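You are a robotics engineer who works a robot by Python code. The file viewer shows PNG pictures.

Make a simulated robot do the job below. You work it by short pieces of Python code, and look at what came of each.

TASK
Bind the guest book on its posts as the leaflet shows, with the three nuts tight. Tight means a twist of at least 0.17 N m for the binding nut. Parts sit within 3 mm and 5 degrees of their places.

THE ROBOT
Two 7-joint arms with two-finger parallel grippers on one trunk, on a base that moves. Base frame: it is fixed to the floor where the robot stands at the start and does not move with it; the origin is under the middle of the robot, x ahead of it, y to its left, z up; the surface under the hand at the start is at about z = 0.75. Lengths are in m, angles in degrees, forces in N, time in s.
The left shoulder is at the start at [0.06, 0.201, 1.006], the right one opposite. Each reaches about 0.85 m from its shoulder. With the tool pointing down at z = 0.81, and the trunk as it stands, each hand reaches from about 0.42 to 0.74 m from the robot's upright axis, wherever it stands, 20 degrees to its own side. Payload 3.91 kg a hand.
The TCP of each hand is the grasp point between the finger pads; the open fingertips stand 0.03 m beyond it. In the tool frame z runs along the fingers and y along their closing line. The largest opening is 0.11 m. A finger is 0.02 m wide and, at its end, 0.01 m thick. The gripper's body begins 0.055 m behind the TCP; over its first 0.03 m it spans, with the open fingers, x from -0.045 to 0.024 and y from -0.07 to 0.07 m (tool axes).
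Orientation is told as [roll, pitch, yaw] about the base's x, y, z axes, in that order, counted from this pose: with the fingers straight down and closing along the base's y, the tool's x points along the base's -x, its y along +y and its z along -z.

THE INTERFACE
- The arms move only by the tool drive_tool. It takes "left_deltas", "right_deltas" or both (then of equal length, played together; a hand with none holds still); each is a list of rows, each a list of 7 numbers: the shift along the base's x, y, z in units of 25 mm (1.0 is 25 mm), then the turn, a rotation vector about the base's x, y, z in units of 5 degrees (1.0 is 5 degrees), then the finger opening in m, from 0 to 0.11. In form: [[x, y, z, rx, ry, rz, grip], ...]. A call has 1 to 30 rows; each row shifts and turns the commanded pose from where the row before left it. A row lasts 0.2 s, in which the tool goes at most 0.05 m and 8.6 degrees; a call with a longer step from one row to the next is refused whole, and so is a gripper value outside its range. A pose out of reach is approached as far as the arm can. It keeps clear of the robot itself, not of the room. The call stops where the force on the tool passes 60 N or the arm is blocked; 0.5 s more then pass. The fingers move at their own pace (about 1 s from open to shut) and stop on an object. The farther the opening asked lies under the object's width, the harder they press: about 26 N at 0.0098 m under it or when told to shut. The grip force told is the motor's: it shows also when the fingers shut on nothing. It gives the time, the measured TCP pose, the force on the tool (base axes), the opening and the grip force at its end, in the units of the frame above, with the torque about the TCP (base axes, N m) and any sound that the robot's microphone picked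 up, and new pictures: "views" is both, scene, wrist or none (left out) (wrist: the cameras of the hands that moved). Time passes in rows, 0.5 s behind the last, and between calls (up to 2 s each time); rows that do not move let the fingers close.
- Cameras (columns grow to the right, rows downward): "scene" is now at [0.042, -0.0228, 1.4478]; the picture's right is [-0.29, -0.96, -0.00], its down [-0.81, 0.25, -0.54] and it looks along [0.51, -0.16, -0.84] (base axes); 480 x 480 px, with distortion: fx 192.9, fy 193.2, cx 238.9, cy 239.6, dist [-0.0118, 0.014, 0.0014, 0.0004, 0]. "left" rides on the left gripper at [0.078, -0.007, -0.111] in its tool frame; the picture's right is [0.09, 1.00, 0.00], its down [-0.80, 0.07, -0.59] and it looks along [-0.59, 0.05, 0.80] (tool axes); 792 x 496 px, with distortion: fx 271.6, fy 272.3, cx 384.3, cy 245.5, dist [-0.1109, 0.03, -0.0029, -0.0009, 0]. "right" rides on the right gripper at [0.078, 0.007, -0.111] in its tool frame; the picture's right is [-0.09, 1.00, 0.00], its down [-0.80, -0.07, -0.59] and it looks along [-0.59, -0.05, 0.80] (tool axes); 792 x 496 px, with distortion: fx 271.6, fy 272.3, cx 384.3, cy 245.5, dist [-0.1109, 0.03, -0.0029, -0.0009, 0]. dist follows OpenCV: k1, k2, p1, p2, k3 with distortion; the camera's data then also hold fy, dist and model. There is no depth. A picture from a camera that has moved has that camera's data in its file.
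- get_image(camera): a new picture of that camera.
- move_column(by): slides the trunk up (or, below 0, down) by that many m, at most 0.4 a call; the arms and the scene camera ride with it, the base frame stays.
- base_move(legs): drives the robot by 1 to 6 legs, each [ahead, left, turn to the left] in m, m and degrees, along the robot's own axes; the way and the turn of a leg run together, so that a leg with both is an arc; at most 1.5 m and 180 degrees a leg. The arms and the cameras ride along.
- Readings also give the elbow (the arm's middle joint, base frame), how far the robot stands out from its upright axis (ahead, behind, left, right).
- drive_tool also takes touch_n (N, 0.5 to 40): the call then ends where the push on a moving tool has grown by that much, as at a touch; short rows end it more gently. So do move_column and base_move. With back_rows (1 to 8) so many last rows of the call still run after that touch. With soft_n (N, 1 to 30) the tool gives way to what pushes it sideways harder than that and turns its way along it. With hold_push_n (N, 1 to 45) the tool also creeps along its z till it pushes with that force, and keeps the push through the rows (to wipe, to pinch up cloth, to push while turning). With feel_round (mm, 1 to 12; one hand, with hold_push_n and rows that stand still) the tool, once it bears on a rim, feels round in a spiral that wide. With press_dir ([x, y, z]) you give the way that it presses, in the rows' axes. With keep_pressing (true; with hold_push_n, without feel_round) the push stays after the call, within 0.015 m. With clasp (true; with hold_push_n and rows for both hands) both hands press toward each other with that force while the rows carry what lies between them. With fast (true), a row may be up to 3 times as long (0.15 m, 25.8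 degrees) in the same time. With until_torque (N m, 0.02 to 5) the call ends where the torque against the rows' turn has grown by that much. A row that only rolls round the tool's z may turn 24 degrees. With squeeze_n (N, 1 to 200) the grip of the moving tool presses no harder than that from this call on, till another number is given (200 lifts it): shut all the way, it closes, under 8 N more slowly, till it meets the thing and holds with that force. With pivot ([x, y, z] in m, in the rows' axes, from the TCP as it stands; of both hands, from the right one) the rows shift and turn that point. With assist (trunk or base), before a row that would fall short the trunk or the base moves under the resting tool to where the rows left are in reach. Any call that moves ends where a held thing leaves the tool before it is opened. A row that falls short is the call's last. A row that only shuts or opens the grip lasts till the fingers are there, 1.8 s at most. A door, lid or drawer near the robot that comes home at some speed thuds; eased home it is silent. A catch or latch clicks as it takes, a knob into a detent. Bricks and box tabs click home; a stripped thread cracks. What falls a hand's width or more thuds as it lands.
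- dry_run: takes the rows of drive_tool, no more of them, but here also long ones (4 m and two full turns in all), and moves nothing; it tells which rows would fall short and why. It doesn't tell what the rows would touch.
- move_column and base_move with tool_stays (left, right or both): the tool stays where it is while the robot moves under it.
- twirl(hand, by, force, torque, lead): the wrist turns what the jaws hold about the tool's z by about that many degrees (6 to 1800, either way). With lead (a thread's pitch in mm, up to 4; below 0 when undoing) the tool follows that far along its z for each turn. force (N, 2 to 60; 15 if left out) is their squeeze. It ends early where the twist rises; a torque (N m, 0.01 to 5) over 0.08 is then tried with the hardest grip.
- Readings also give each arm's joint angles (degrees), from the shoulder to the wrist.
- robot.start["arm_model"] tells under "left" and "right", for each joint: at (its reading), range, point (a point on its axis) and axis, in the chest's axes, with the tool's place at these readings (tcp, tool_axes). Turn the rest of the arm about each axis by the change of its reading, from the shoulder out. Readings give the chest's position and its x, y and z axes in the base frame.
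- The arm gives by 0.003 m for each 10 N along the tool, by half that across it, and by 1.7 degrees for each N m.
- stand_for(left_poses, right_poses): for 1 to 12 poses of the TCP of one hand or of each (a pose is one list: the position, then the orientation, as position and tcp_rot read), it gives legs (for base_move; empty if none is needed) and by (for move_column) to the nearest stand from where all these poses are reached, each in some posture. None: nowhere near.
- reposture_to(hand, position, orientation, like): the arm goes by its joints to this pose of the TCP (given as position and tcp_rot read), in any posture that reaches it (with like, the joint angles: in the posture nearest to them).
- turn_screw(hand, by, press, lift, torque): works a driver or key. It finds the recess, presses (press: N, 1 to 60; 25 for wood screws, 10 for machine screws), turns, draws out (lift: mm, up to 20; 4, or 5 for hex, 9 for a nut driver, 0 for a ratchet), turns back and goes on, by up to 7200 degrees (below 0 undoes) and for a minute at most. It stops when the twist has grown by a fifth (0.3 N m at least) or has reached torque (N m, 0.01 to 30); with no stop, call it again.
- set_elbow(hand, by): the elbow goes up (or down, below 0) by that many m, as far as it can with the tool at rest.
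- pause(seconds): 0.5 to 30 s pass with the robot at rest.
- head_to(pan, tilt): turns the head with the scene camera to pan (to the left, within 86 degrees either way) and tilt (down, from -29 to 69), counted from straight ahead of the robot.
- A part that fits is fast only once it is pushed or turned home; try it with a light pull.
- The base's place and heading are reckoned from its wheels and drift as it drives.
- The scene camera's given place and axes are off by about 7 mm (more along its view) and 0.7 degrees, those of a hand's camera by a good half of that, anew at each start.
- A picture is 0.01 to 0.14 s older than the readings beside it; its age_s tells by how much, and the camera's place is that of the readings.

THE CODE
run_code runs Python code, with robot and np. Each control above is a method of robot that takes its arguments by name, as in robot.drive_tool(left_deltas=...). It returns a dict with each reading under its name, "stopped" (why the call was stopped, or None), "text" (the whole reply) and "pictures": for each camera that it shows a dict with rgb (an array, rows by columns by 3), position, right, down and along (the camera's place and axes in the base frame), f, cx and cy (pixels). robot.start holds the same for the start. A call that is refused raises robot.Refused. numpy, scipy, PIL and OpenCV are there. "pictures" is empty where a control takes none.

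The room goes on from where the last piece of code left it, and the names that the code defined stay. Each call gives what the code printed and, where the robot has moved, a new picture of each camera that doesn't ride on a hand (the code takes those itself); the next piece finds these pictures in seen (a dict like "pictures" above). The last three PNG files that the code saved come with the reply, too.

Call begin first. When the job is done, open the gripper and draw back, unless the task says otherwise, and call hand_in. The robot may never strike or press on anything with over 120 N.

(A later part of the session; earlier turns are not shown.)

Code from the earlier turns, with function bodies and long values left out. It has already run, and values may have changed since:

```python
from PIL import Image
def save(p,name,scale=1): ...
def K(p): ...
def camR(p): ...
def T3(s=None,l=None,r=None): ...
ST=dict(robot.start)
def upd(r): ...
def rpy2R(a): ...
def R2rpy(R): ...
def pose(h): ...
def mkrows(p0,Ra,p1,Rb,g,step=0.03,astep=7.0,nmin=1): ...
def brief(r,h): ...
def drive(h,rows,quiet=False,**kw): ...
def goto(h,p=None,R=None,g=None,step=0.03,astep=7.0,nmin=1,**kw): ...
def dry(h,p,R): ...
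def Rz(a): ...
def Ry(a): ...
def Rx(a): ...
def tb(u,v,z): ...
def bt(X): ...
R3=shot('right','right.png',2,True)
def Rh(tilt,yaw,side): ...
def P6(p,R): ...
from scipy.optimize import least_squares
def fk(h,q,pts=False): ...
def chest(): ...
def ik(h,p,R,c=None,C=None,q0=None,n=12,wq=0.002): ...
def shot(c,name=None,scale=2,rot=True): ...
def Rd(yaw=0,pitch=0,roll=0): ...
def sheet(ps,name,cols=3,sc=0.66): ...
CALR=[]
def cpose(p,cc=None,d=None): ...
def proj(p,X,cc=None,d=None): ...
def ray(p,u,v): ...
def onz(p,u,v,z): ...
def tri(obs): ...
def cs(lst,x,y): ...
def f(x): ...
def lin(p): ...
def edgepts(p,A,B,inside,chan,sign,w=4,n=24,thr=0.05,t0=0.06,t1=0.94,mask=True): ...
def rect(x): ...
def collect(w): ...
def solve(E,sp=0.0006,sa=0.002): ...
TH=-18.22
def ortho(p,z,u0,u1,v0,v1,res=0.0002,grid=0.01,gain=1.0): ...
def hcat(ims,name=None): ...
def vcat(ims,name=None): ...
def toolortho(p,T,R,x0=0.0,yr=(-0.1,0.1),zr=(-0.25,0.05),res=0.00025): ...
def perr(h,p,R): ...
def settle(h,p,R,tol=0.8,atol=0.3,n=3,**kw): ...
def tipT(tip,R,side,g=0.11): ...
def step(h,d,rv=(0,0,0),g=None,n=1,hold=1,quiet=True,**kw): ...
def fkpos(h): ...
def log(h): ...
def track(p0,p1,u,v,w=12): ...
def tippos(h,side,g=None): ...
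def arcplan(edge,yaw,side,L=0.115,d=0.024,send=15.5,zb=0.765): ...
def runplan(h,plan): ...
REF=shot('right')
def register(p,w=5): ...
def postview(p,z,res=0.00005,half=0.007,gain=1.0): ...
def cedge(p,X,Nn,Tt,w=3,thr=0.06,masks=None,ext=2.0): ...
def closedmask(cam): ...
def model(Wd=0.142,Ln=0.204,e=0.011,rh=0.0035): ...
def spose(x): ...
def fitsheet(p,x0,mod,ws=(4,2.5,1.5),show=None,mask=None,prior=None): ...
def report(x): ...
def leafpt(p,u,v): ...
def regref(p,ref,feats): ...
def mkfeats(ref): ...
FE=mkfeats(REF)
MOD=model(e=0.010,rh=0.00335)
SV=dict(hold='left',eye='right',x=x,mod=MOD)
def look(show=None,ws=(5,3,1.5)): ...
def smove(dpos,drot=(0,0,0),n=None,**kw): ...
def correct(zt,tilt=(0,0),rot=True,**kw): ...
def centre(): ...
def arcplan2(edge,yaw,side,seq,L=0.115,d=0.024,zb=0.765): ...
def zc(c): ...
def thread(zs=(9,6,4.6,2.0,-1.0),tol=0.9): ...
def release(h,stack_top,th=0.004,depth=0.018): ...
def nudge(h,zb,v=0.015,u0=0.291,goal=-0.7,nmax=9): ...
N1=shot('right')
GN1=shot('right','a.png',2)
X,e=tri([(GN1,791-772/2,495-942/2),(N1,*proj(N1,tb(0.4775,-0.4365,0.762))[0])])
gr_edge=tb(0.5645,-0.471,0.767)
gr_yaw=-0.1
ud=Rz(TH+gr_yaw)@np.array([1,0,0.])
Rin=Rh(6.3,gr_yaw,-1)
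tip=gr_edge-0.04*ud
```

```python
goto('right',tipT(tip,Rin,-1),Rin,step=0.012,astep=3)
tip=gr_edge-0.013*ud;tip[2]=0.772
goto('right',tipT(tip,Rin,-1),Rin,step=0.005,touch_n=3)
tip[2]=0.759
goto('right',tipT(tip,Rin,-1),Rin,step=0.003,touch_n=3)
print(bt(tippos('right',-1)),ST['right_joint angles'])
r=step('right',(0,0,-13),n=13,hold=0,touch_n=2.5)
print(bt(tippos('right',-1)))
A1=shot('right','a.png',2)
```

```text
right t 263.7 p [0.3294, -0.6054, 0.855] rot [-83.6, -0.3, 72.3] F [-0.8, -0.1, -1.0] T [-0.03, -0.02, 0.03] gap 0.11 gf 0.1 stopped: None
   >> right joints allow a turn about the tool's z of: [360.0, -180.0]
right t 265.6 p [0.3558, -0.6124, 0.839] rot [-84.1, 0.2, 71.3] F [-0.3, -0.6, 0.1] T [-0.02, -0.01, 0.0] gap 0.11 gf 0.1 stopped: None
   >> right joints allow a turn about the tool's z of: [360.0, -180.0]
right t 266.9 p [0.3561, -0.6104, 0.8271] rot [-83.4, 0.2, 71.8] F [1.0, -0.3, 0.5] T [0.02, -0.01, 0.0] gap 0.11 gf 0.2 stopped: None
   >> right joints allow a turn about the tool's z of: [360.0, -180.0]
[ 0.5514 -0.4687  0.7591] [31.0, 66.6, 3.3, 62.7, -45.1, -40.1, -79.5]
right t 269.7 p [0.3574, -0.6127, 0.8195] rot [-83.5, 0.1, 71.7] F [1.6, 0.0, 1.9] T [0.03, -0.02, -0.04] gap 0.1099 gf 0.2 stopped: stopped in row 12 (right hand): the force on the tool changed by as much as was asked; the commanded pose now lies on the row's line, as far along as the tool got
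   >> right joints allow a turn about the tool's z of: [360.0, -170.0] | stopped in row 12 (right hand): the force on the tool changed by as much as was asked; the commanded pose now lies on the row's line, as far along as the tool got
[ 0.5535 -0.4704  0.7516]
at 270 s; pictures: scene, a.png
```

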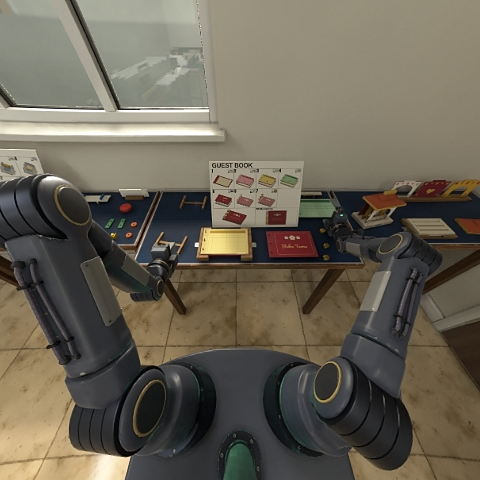

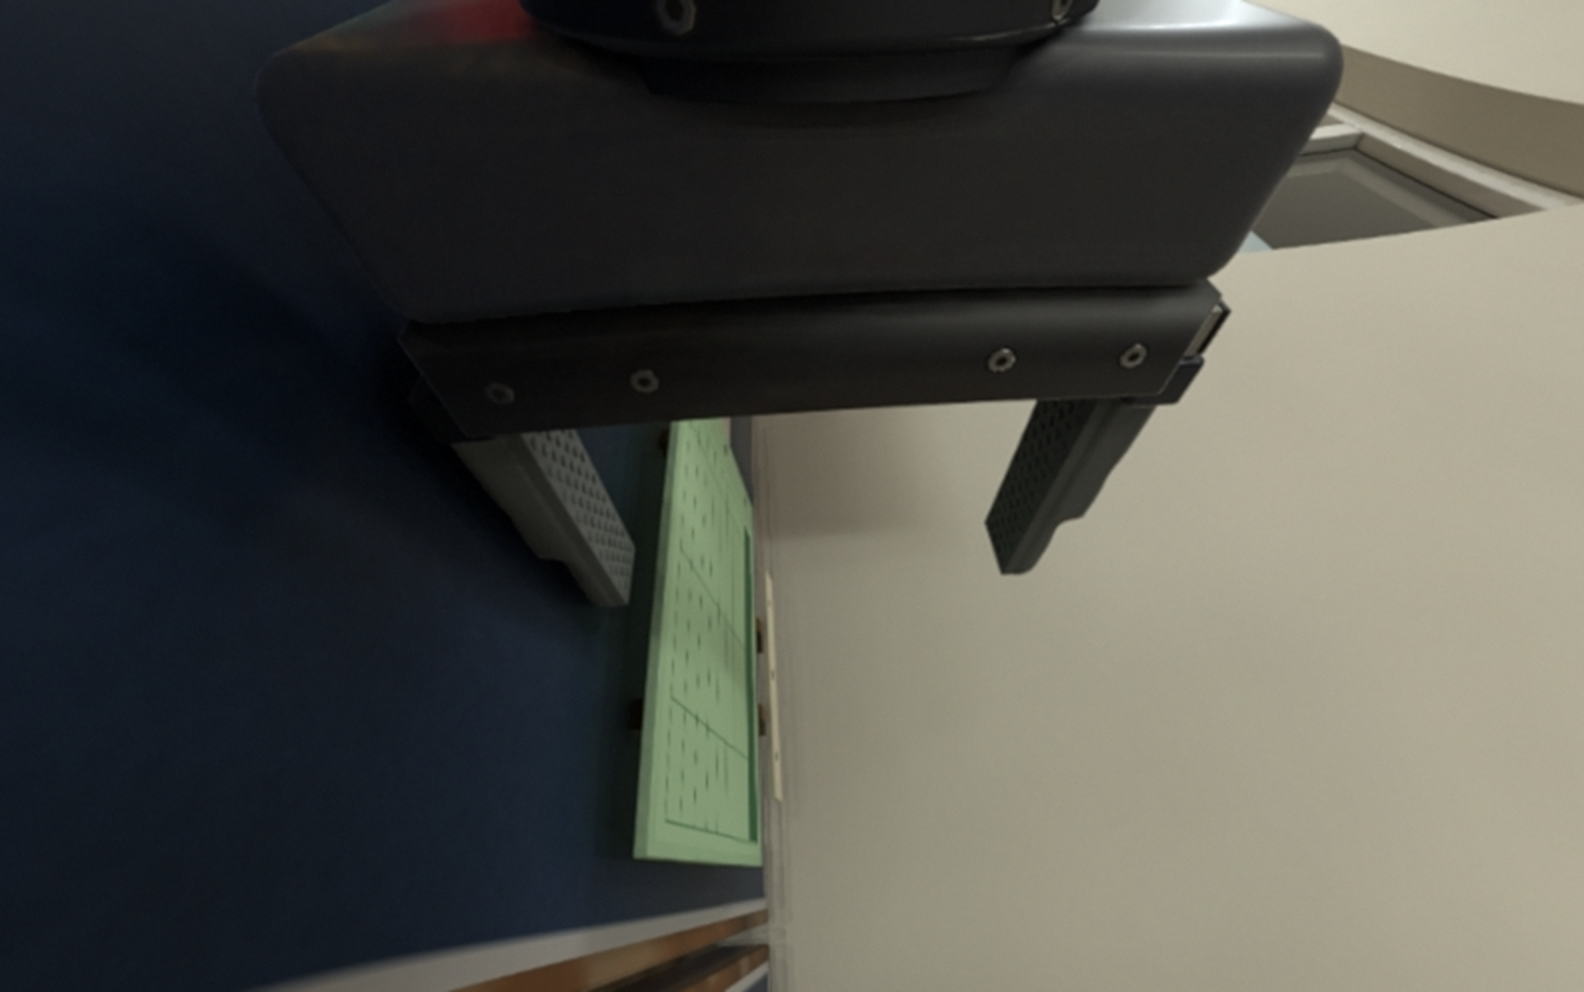

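```python
print('rail',bt(onz(A1,791-631/2,495-700/2,0.75)),bt(onz(A1,791-629/2,495-730/2,0.75)))
dd=(gr_edge-tippos('right',-1))@ud*1000+27;print(dd)
d=bt(ud)*dd;d[2]=0.8
r=step('right',d,n=10,touch_n=4,quiet=False)
print(bt(tippos('right',-1)))
A2=shot('right')
if not r['stopped']:
    plan=arcplan2(gr_edge+0.001*ud,gr_yaw,-1,[(3,7.5,0.11),(5.2,8.8,0.09),(7.4,10.1,0.07),(9.6,11.4,0.05),(11.6,12.7,0.03),(13.3,14,0.011)],d=0.027)
    print([np.round(p[3],4) for p in plan])
    ok=runplan('right',plan)
A3=shot('right')
def zc(c):
    b=(300,180,600,496) if c['cam']=='left' else (250,180,550,496)
    return Image.fromarray(c['rgb']).rotate(180).crop(b).resize((750,790),Image.LANCZOS)
hcat([zc(A2),zc(A3)],'a.png')
```

```text
rail [ 0.5862 -0.4962  0.75  ] [ 0.5867 -0.5056  0.75  ]
37.99484818737491
right t 272.1 p [0.3936, -0.6246, 0.8218] rot [-83.4, 0.2, 71.7] F [-0.2, -0.8, 0.7] T [-0.02, 0.02, 0.01] gap 0.1101 gf 0.2 stopped: None
   >> right joints allow a turn about the tool's z of: [360.0, -180.0]
[ 0.5915 -0.4705  0.7537]
[array([0.7786, 0.7614, 0.7576]), array([0.7744, 0.767 , 0.7614]), array([0.7703, 0.7725, 0.7652]), array([0.7662, 0.778 , 0.769 ]), array([0.7619, 0.7831, 0.7724]), array([0.7575, 0.7875, 0.7752])]
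[ 0.569  -0.471   0.8246] [ 0.5699 -0.471   0.8259] 0.1101 [-0.7, 0.1, -0.4]
[ 0.5691 -0.4699  0.8184] [ 0.5699 -0.471   0.8204] 0.0901 [0.5, -0.7, 0.4]
[ 0.5696 -0.4697  0.8135] [ 0.5696 -0.471   0.8148] 0.0702 [0.2, 0.8, -0.3]
[ 0.5693 -0.4708  0.8081] [ 0.5691 -0.471   0.8093] 0.0501 [0.1, -0.7, 0.5]
[ 0.5688 -0.4697  0.8024] [ 0.5682 -0.471   0.8034] 0.03 [-0.8, 1.4, -0.7]
[ 0.5659 -0.4699  0.7988] [ 0.567  -0.471   0.7975] 0.0111 [0.4, -0.8, 2.2]
at 277 s; pictures: scene, a.png
```

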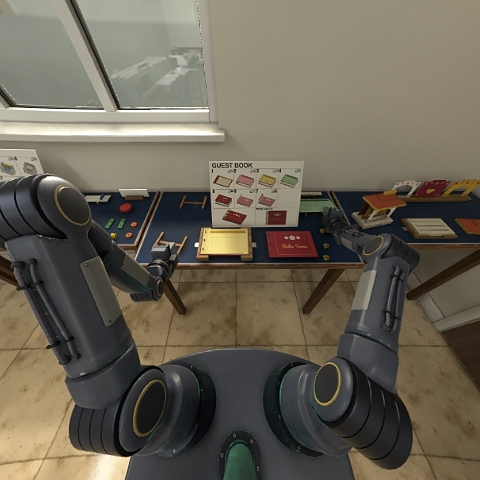

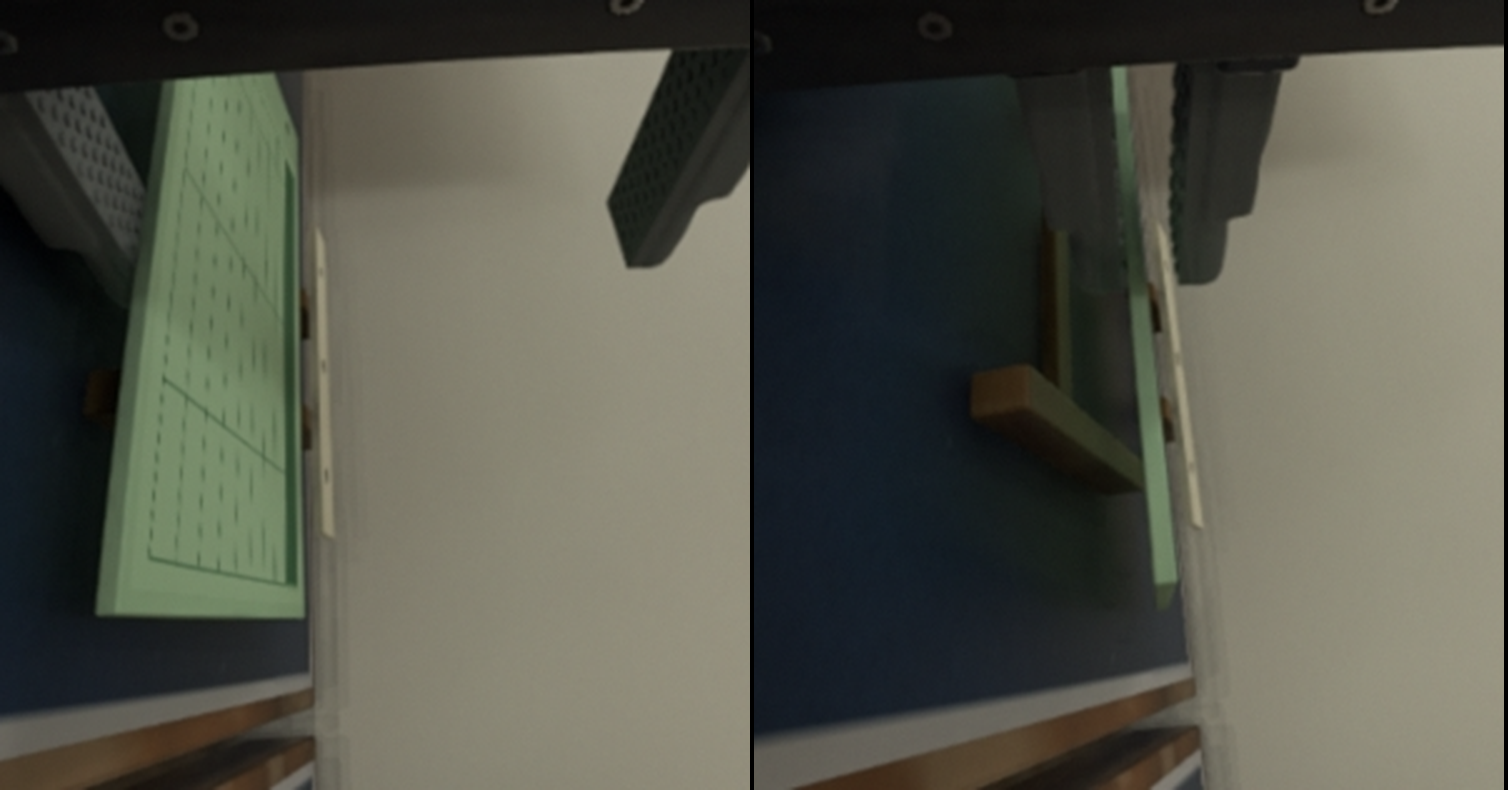

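```python
step('right',(0,0,1.5),(0,1.5,0),g=0.0,hold=4,quiet=False)
step('right',(0,-2,14),n=4,quiet=False)
T,R=pose('right')
goto('right',T+tb(-0.01,-0.008,0.03),Rh(2,gr_yaw,-1),step=0.006,astep=1.5)
A4=shot('right')
goto('right',tb(0.32,-0.478,0.84),Rh(0,0,-1),step=0.012,astep=1.5)
A5=shot('right')
hcat([zc(A4),zc(A5)],'a.png')
s=shot('scene');Image.fromarray(s['rgb']).crop((200,170,380,290)).resize((1080,720),Image.LANCZOS).save('b.png')
print(ST['right_joint angles'])
```

```text
right t 278.5 p [0.3906, -0.6232, 0.7989] rot [-74.6, -0.1, 71.8] F [0.1, 0.2, -1.0] T [-0.03, -0.09, 0.03] gap 0.0031 gf 26.1 stopped: None
   >> right joints allow a turn about the tool's z of: [360.0, -190.0]
right t 279.6 p [0.3908, -0.6259, 0.811] rot [-74.5, 0.0, 71.7] F [0.0, 0.3, -1.1] T [0.01, 0.06, 0.0] gap 0.003 gf 25.6 stopped: None
   >> right joints allow a turn about the tool's z of: [360.0, -190.0]
right t 282.1 p [0.3767, -0.6313, 0.8427] rot [-88.1, -0.1, 71.7] F [-0.4, 0.3, 0.0] T [-0.01, 0.08, -0.03] gap 0.003 gf 26.1 stopped: None
   >> right joints allow a turn about the tool's z of: [270.0, -180.0]
right t 286.5 p [0.1555, -0.5525, 0.841] rot [-89.8, -0.2, 71.6] F [-0.2, 0.8, -0.8] T [0.03, 0.11, -0.01] gap 0.003 gf 26.0 stopped: None
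   >> right joints allow a turn about the tool's z of: [360.0, -170.0]
[45.9, 50.6, -0.2, 104.7, -49.0, -73.2, -91.3]
at 286 s; pictures: scene, a.png, b.png
```

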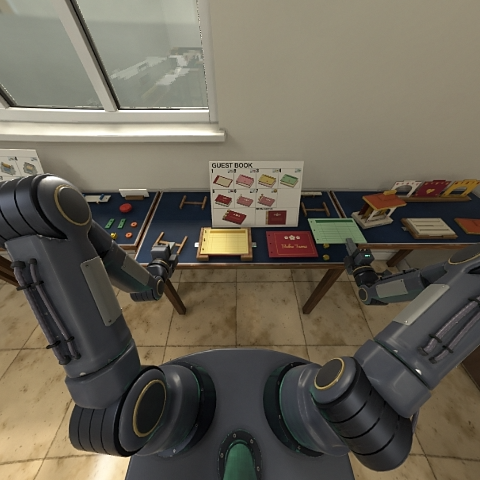

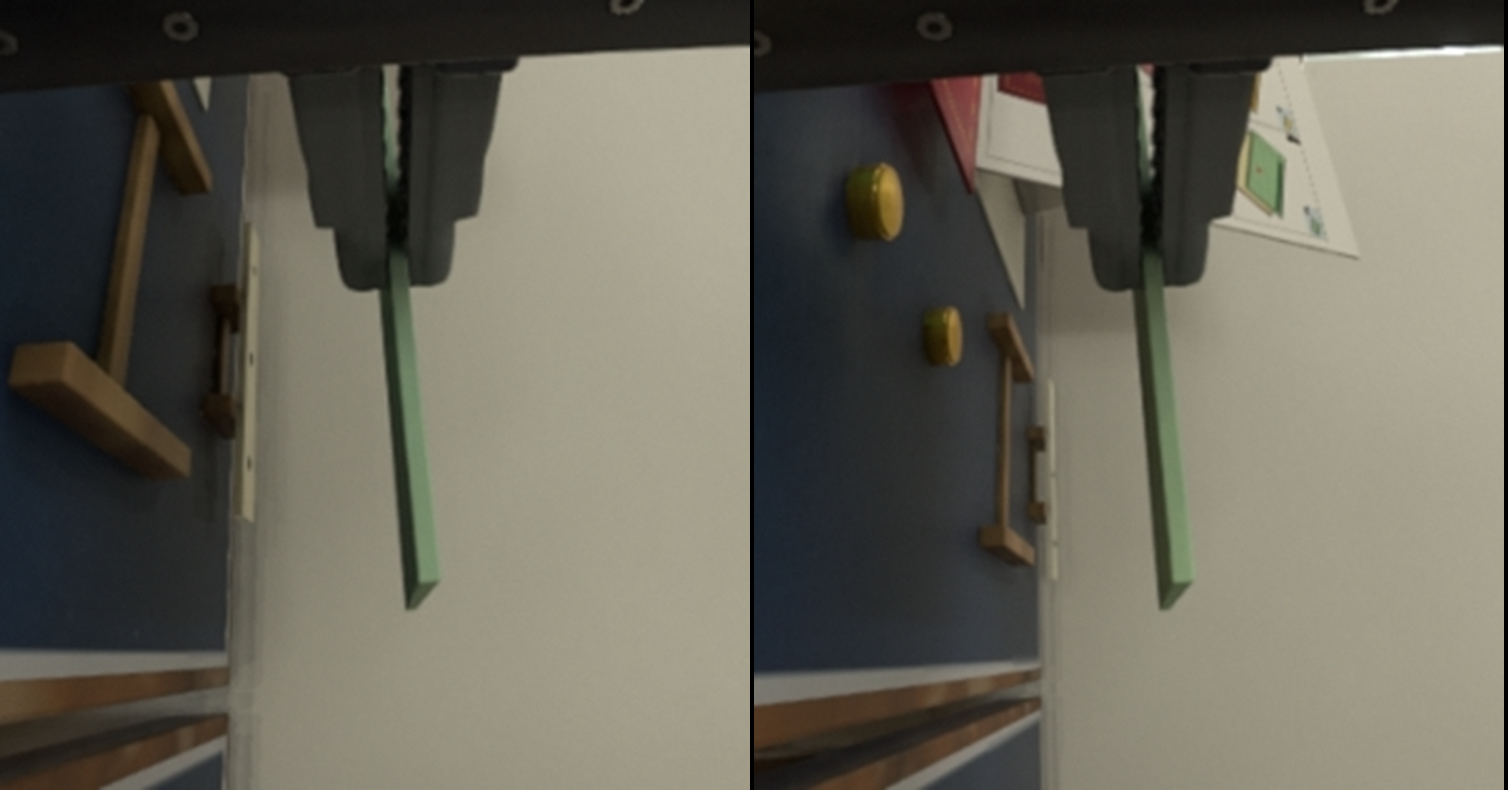

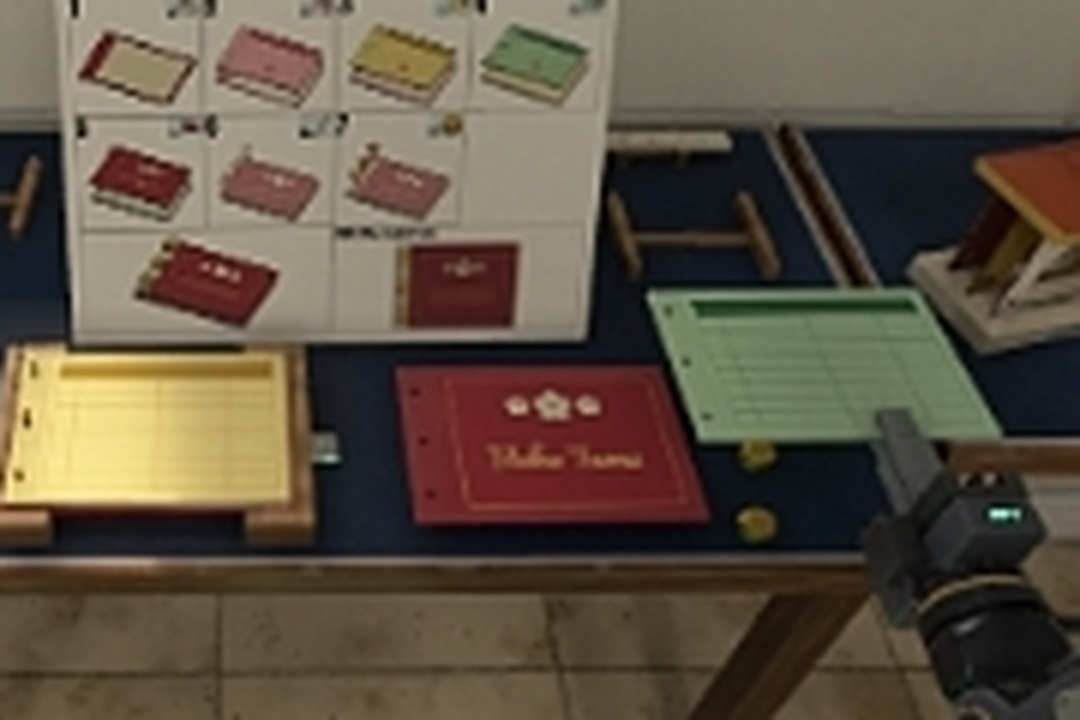

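```python
XY=SV['x'].copy();REF_R,FE_R=REF,FE
goto('left',tb(0.34,0.16,0.92),Rd(-90),step=0.02,astep=6)
p=shot('left');T,R=pose('left');off=cpose(p)[0]-T;print(bt(off),ST['left_joint angles'])
LV=tb(0.3987,0.1195,0.972)-off;print(bt(LV))
goto('left',LV+[0,0,0.03],Rd(-90),step=0.02,quiet=True)
goto('left',LV,Rd(-90),step=0.01)
upd(robot.pause(seconds=1.0))
def newref(cam,xknown,mod):
    p=shot(cam);p['d']=np.zeros(6)
    x,n,res=fitsheet(p,xknown,mod,ws=(5,3,1.5),show='a.png');print(n,res);report(x)
    o1,R1=spose(x);o0,R0_=spose(xknown);X=mod[0]
    U=proj(p,o1+X@R1.T);W=o0+X@R0_.T;ok=(U[:,1]<290)&(U[:,1]>0)
    f=lambda d:np.r_[((proj(p,W,d=d)-U)[ok]).ravel()/0.3*0.3,d[:3]/0.001,d[3:]/0.002]
    p['d']=least_squares(f,np.zeros(6),x_scale=0.001).x;print('d',p['d']*1000,bt(cpose(p)[0]))
    return p
REF=newref('left',XY,MOD);FE=mkfeats(REF);print(len(FE),ST['left_joint angles'],bt(ST['left_elbow']))
postview(REF,0.7995).save('b.png')
```

```text
left t 289.3 p [0.3738, 0.0452, 0.9195] rot [0.0, 0.3, -108.2] F [1.2, -0.4, -0.4] T [0.02, 0.04, -0.01] gap 0.0 gf 18.1 stopped: None
   >> left joints allow a turn about the tool's z of: [100.0, -300.0]
[-0.0044  0.0756  0.1071] [-30.5, 47.3, -43.3, 77.4, 11.1, 63.9, -96.4]
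[0.4031 0.0439 0.8649]
left t 293.2 p [0.3964, -0.083, 0.8628] rot [0.0, -0.1, -108.2] F [0.4, 0.1, 0.2] T [-0.02, -0.01, -0.01] gap 0.0 gf 18.1 stopped: None
   >> left joints allow a turn about the tool's z of: [100.0, -270.0]
[18, 16, 15, 24, 30, 30] 0.08873889954575893
  holes-posts mm [[1.38, -1.26, -18.6], [1.38, -1.2, -18.52], [1.38, -1.15, -18.45]] rot deg [ 0.08 -0.08  0.06] bias [-0.27 -0.03 -0.4 ]
d [-0.3606 -1.1751 -0.9097  0.0319 -2.0221  0.8366] [0.3991 0.1219 0.9699]
92 [-30.4, 65.9, -39.0, 57.0, 16.9, 67.9, -85.9] [0.1117 0.0679 1.1863]
at 294 s; pictures: scene, a.png, b.png
```

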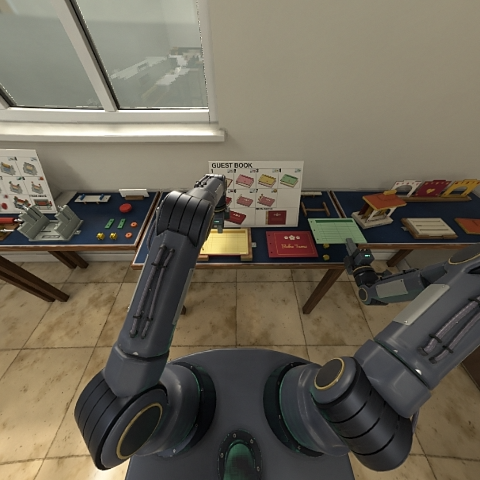

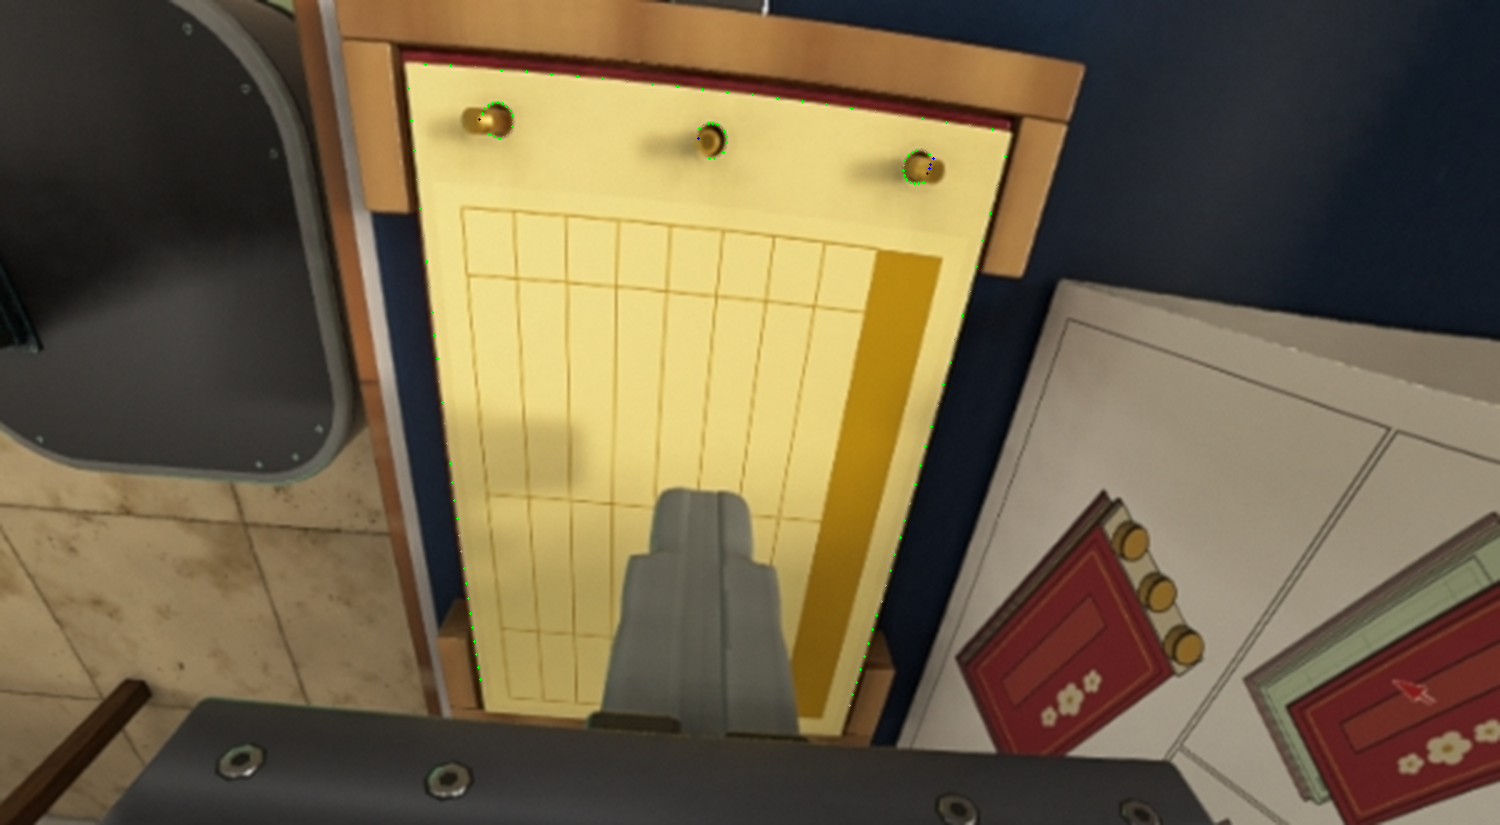

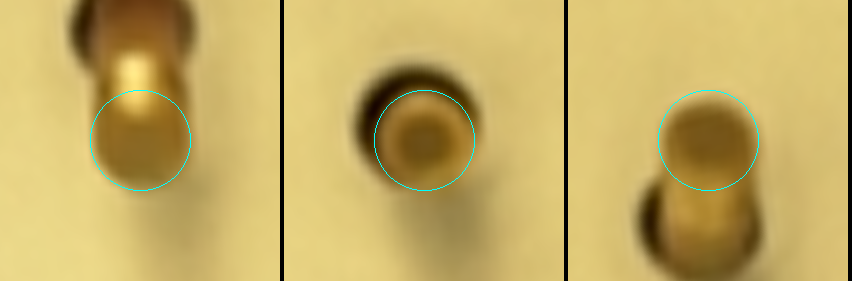

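```python
Rpl=Rh(-0.7,0,-1)
dry('right',tb(0.316,-0.003,0.817),Rpl)
goto('right',tb(0.316,-0.27,0.820),Rpl,step=0.015)
print(ST['right_joint angles'],bt(ST['right_elbow']))
goto('right',tb(0.316,-0.003,0.818),Rpl,step=0.008,touch_n=4)
print(ST['right_joint angles'],bt(ST['right_elbow']),bt(ST['left_elbow']))
B1=shot('left','a.png',2,rot=False);zc(shot('right')).save('b.png')
print(regref(B1,REF,FE))
```

```text
every row is in reach
right t 297.3 p [0.2146, -0.3534, 0.8194] rot [-90.8, -0.1, 71.9] F [-0.3, 0.0, -0.9] T [-0.01, 0.09, 0.03] gap 0.003 gf 26.5 stopped: None
   >> right joints allow a turn about the tool's z of: [360.0, -150.0]
[30.4, 64.9, 10.9, 120.4, -26.1, -90.6, -121.0] [ 0.1041 -0.4289  1.0831]
right t 309.4 p [0.3003, -0.1031, 0.8175] rot [-90.8, -0.1, 72.0] F [-0.8, -0.3, -0.1] T [0.01, 0.08, 0.04] gap 0.003 gf 26.2 stopped: None
   >> right joints allow a turn about the tool's z of: [350.0, -70.0]
[0.9, 89.6, 30.8, 104.3, -1.6, -103.7, -141.1] [ 0.1828 -0.2384  1.0085] [0.1117 0.0676 1.1898]
(77, 0.04, array([ 0.22, -0.64,  0.13, -0.78, -0.26, -0.18]))
at 309 s; pictures: scene, a.png, b.png
```

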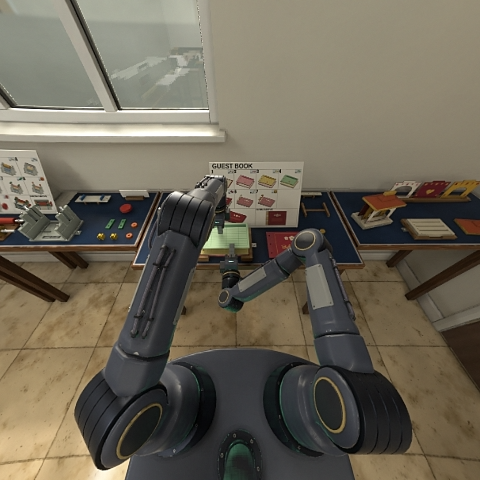

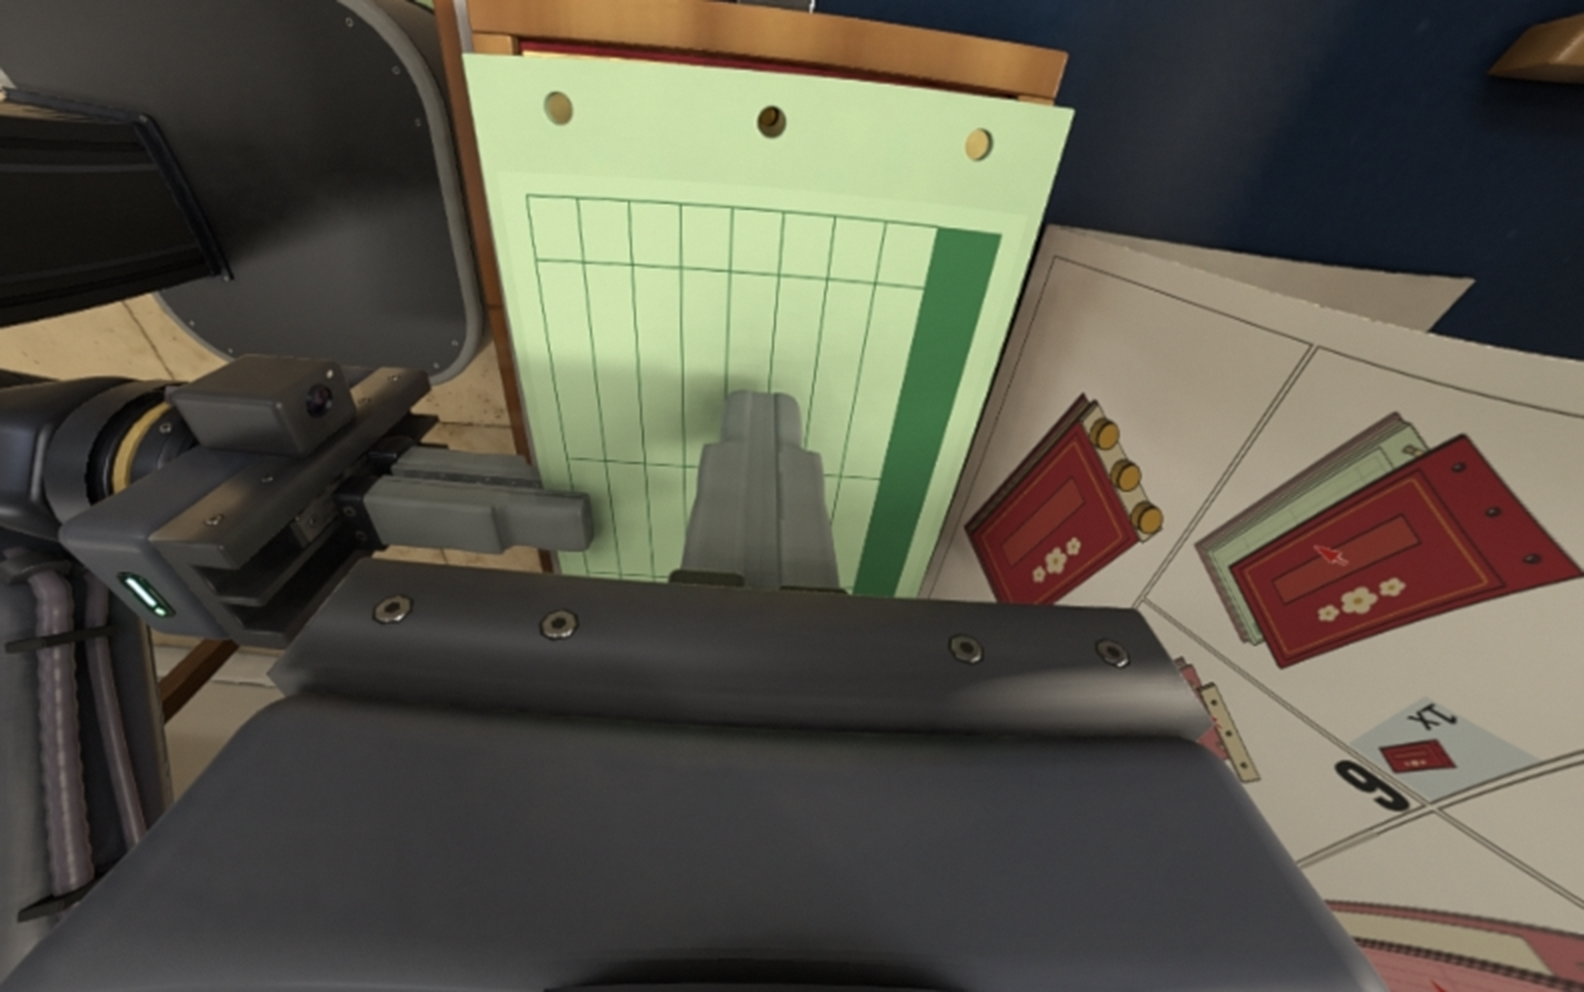

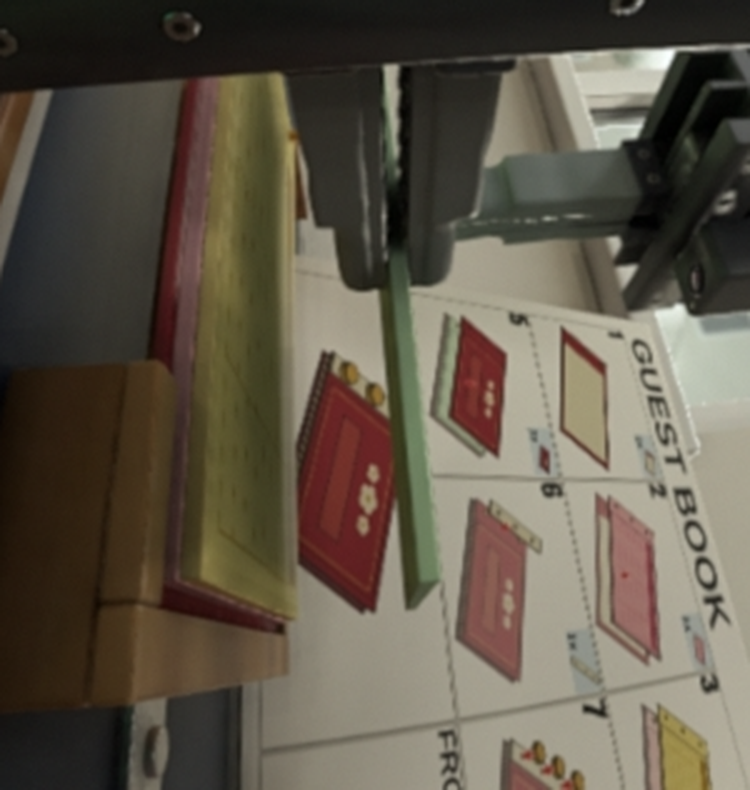

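```python
SV.update(hold='right',eye='left',x=np.r_[bt(onz(B1,771/2,121/2,0.820)),0,0,0])
H=look(ws=(6,4,2.5,1.5))
print(thread(zs=(9,6,4.8,1.5,-0.5)))
postview(SV['p'],SV['x'][2]).save('b.png')
```

```text
reg (77, 0.04) n [20, 20, 16, 18, 19, 24] res 0.10 F [-0.8, -0.3, -0.1]
  holes-posts mm [[1.64, -2.13, 20.43], [1.63, -1.16, 20.68], [1.62, -0.19, 20.92]] rot deg [ 0.31 -0.28  1.11] bias [-0.09 -0.03 -0.11]
move [ -1.63   1.16 -11.68] [-0.31  0.28 -1.11]
  reg (79, 0.03) n [20, 20, 15, 24, 21, 25] res 0.07 F [0.8, 0.1, -0.7]
  holes-posts mm [[0.86, -0.86, 10.26], [0.85, -0.81, 10.67], [0.85, -0.77, 11.09]] rot deg [ 0.1  -0.48  0.05] bias [-0.07 -0.13 -0.16]
move [-0.85  0.81 -4.67] [0.   0.48 0.  ]
  reg (75, 0.03) n [20, 20, 19, 24, 22, 27] res 0.06 F [0.1, 0.5, -2.0]
  holes-posts mm [[0.49, 0.3, 4.87], [0.49, 0.28, 4.77], [0.49, 0.27, 4.66]] rot deg [-0.06  0.12 -0.02] bias [-0.06 -0.1  -0.18]
move [-0.49 -0.28  0.03] [0. 0. 0.]
  reg (76, 0.03) n [20, 20, 20, 24, 22, 26] res 0.06 F [0.0, -0.5, -0.9]
  holes-posts mm [[-0.78, 0.14, 6.2], [-0.78, 0.15, 6.11], [-0.78, 0.17, 6.02]] rot deg [-0.01  0.11  0.02] bias [-0.07 -0.12 -0.24]
move [ 0.78 -0.15 -4.61] [0. 0. 0.]
  reg (81, 0.03) n [20, 20, 20, 23, 22, 27] res 0.06 F [0.6, 0.5, -0.5]
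  holes-posts mm [[0.22, -0.85, 1.79], [0.22, -0.87, 1.6], [0.22, -0.89, 1.41]] rot deg [-0.07  0.21 -0.02] bias [-0.05  0.11 -0.17]
move [-0.22  0.87 -2.1 ] [0. 0. 0.]
  reg (77, 0.03) n [18, 20, 20, 24, 23, 27] res 0.06 F [-0.6, -0.6, -0.8]
  holes-posts mm [[-0.02, 0.13, -0.37], [-0.02, 0.12, -0.54], [-0.02, 0.12, -0.71]] rot deg [-0.08  0.2  -0.01] bias [-0.13 -0.06 -0.14]
True
at 314 s; pictures: scene, a.png, b.png
```

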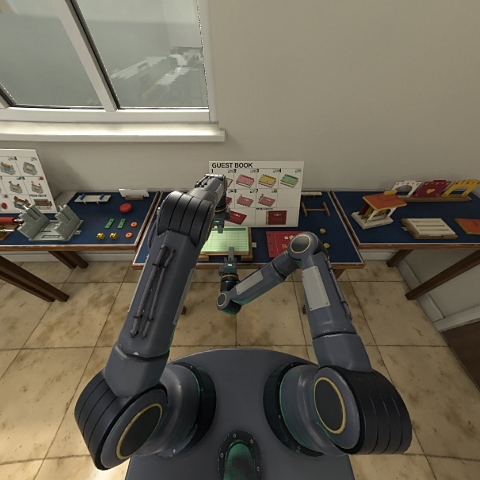

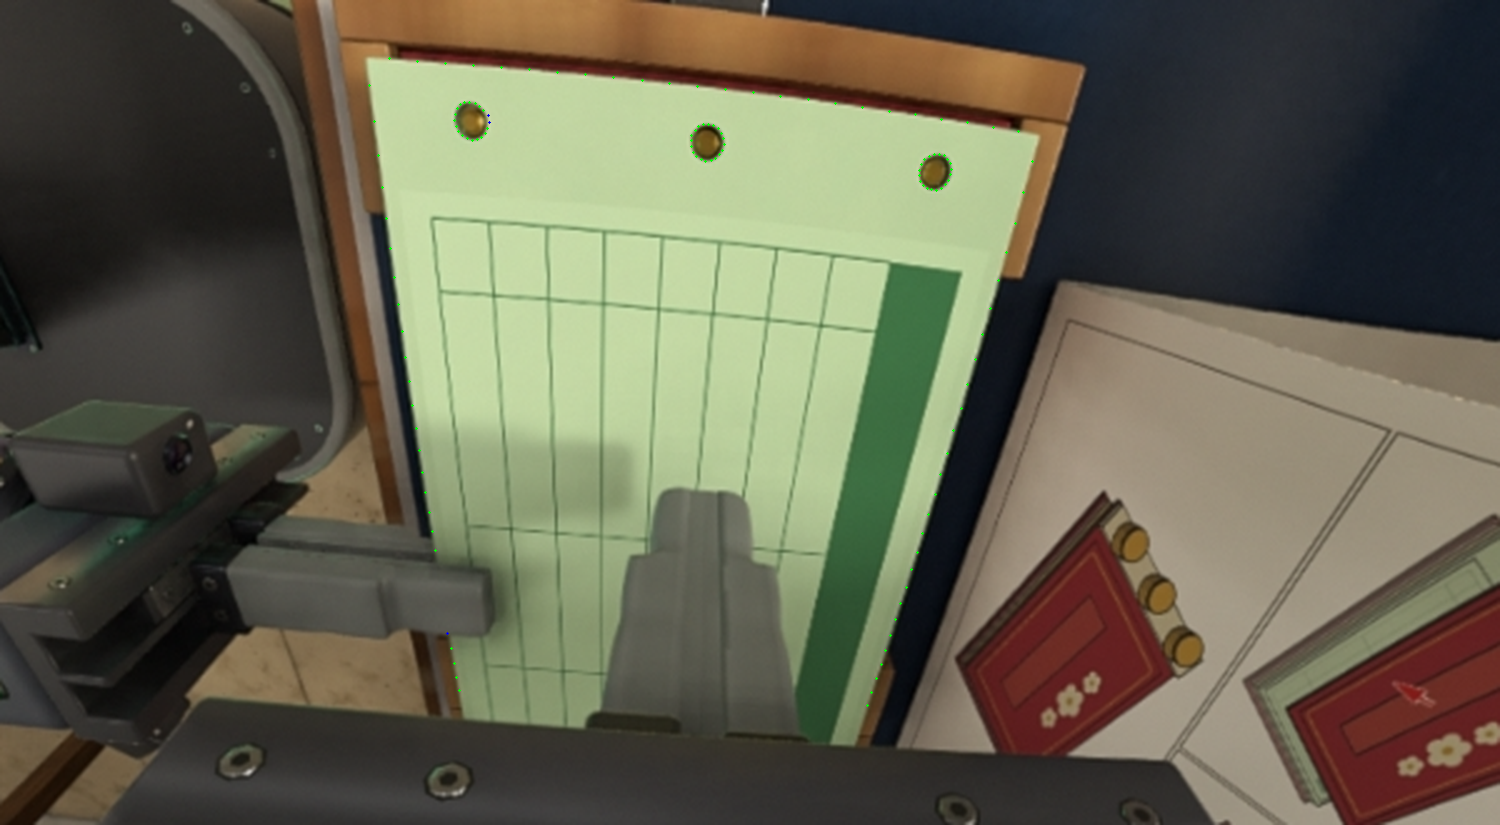

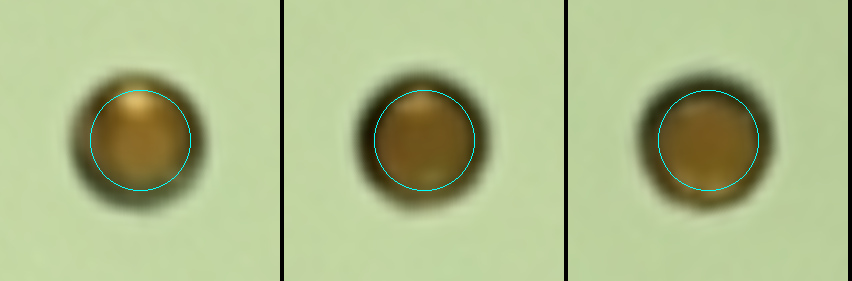

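```python
smove((0,0,-0.8))
c=release('right',0.7815,depth=0.021)
print(ST['right_joint angles'])
if c[0]<-1.0: nudge('right',0.7822,v=0.012,goal=-1.0)
zc(shot('right')).save('b.png')
```

```text
finger bottom over stack mm 1.145860608399829
right t 317.1 p [0.2958, -0.0987, 0.7958] rot [-86.9, 0.3, 70.7] F [-0.6, -0.1, -0.5] T [0.0, -0.02, 0.02] gap 0.0086 gf 0.0 stopped: None
   >> right joints allow a turn about the tool's z of: [350.0, -70.0]
right t 319.4 p [0.2701, -0.089, 0.7985] rot [-86.9, 0.3, 70.7] F [-0.8, 0.3, -0.1] T [0.01, 0.03, 0.01] gap 0.0085 gf 0.2 stopped: None
   >> right joints allow a turn about the tool's z of: [350.0, -70.0]
  reg (85, 0.03) n [15, 19, 15, 21, 30, 25] res 0.12 F [-0.3, 1.3, -0.3]
  holes-posts mm [[-1.14, 0.5, -14.82], [-1.14, -0.03, -14.55], [-1.14, -0.55, -14.28]] rot deg [-0.72 -0.31 -0.6 ] bias [-0.3   0.13 -0.33]
  centre off mm [ -2.12  -0.01 -13.4 ]
[0.2, 93.5, 32.0, 108.4, 0.8, -110.1, -142.0]
  centre off mm [ -2.06  -0.01 -13.45]
[0.2921 0.0135 0.7952] [-0.3, 0.3, 0.5]
  centre off mm [ -2.07  -0.01 -13.48]
[0.294  0.0123 0.7951] [-1.0, 0.1, 0.4]
  centre off mm [ -2.11  -0.01 -13.52]
[0.2939 0.0124 0.7948] [0.4, 0.1, 0.2]
  centre off mm [ -1.62  -0.17 -13.92]
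[0.2936 0.0119 0.7959] [-0.2, 0.5, 0.3]
  centre off mm [ -1.16  -0.16 -14.28]
[0.2963 0.0108 0.7967] [0.8, 0.7, 0.0]
  centre off mm [ -0.65  -0.02 -14.64]
[0.2968 0.0108 0.7966] [-0.4, 0.9, 1.8]
  reg (84, 0.03) n [16, 13, 15, 20, 30, 29] res 0.13 F [0.0, 0.2, -0.9]
  holes-posts mm [[-0.38, 0.24, -14.22], [-0.39, -0.16, -14.44], [-0.39, -0.57, -14.67]] rot deg [-0.21  0.26 -0.46] bias [-0.32  0.07 -0.5 ]
  centre off mm [ -1.13  -0.16 -14.11]
at 328 s; pictures: scene, a.png, b.png
```

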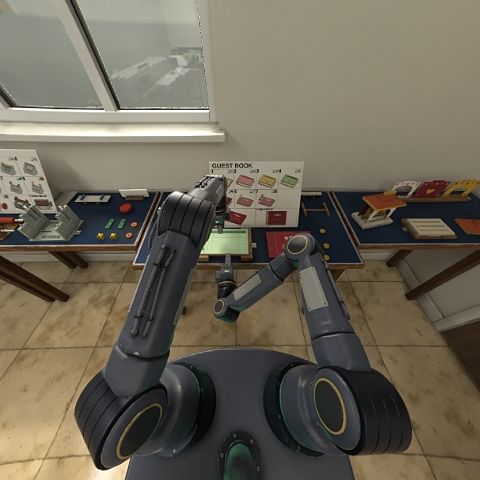

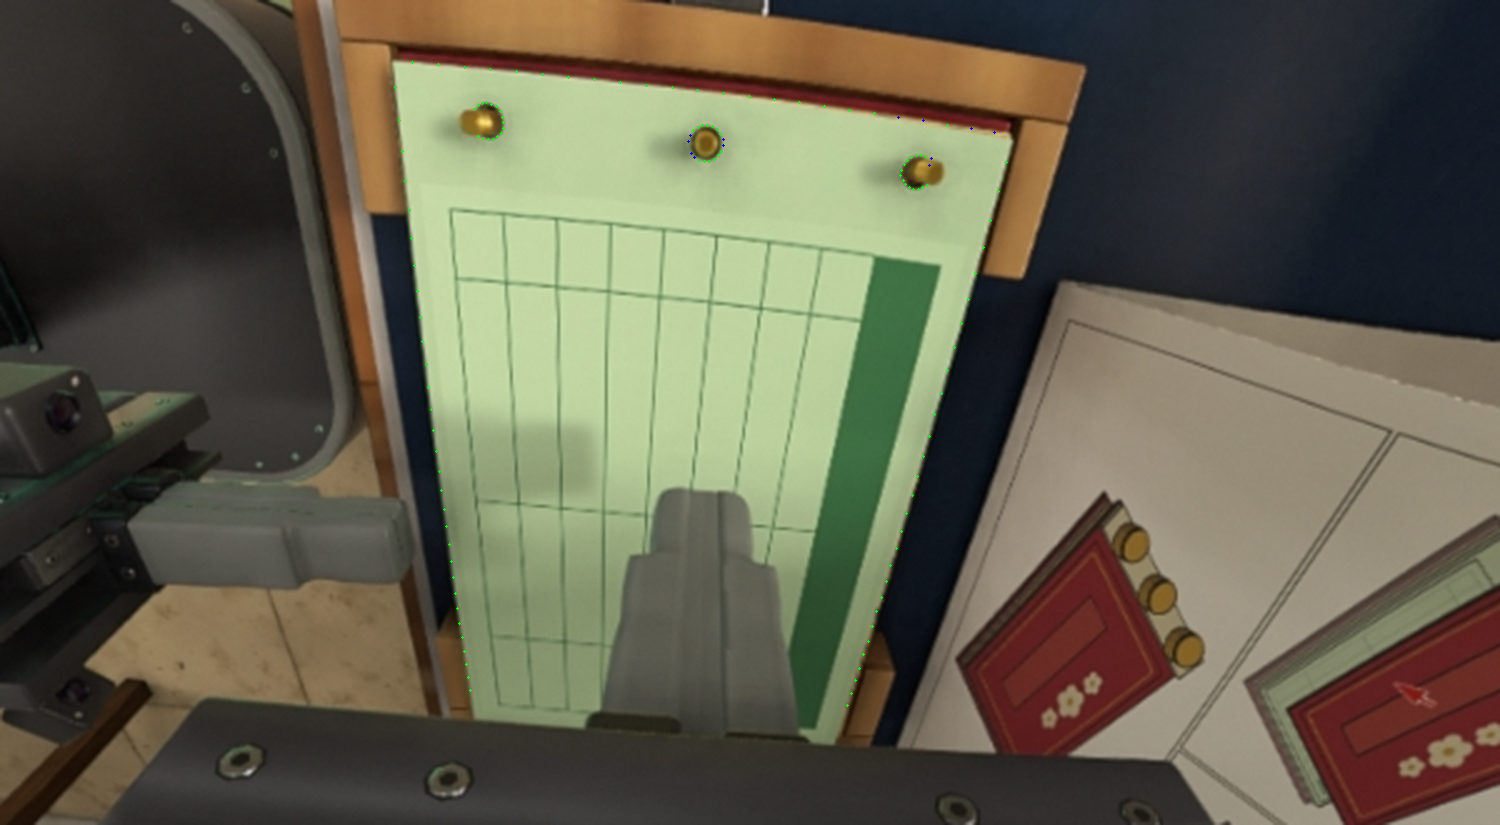

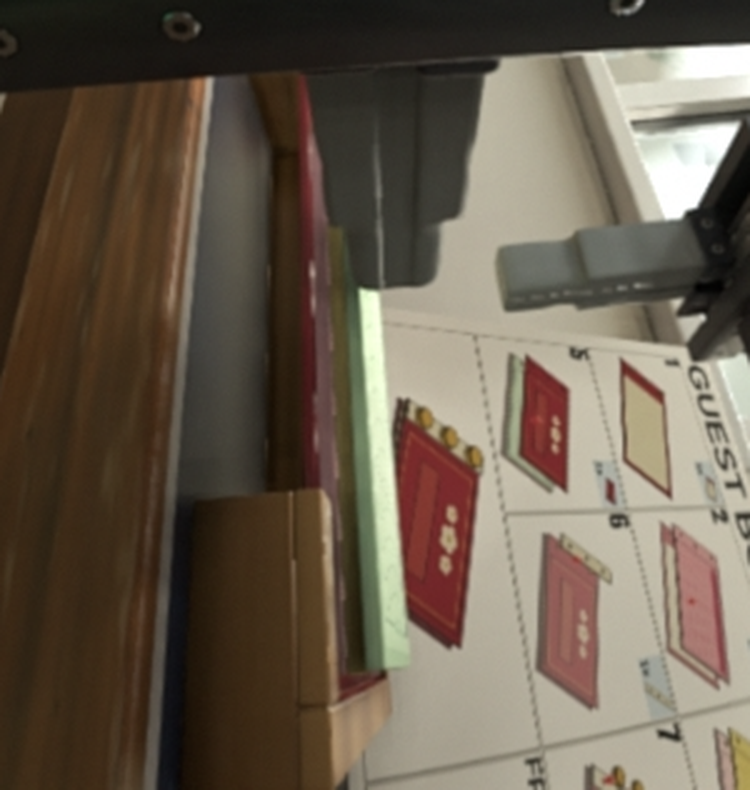

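```python
XG=SV['x'].copy()
goto('right',tb(0.285,-0.02,0.82),Rh(6,0,-1),step=0.01,quiet=True)
hs=[]
for a,b,c_ in [((497,78),(1099,93),(183,478)),((489,141),(1111,152),(209,533))]:
    X,e=tri([cs(CALR,*a),cs(CALR,*b),cs(CALR,*c_)]);print(bt(X),e);hs.append(X)
X,e=tri([cs(CALR,1121,201),cs(CALR,230,576),cs(CALR,1247,1510)]);print(bt(X),e)
ortho(CALR[0],0.768,0.30,0.50,-0.39,-0.14,res=0.0002).save('a.png')
```

```text
[ 0.3437 -0.1746  0.768 ] [0.3526 0.2595 0.097 ]
[ 0.3939 -0.1744  0.7677] [0.2063 0.5764 0.5324]
[ 0.4431 -0.1738  0.7684] [0.1437 0.3021 0.2644]
at 329 s; pictures: scene, a.png
```

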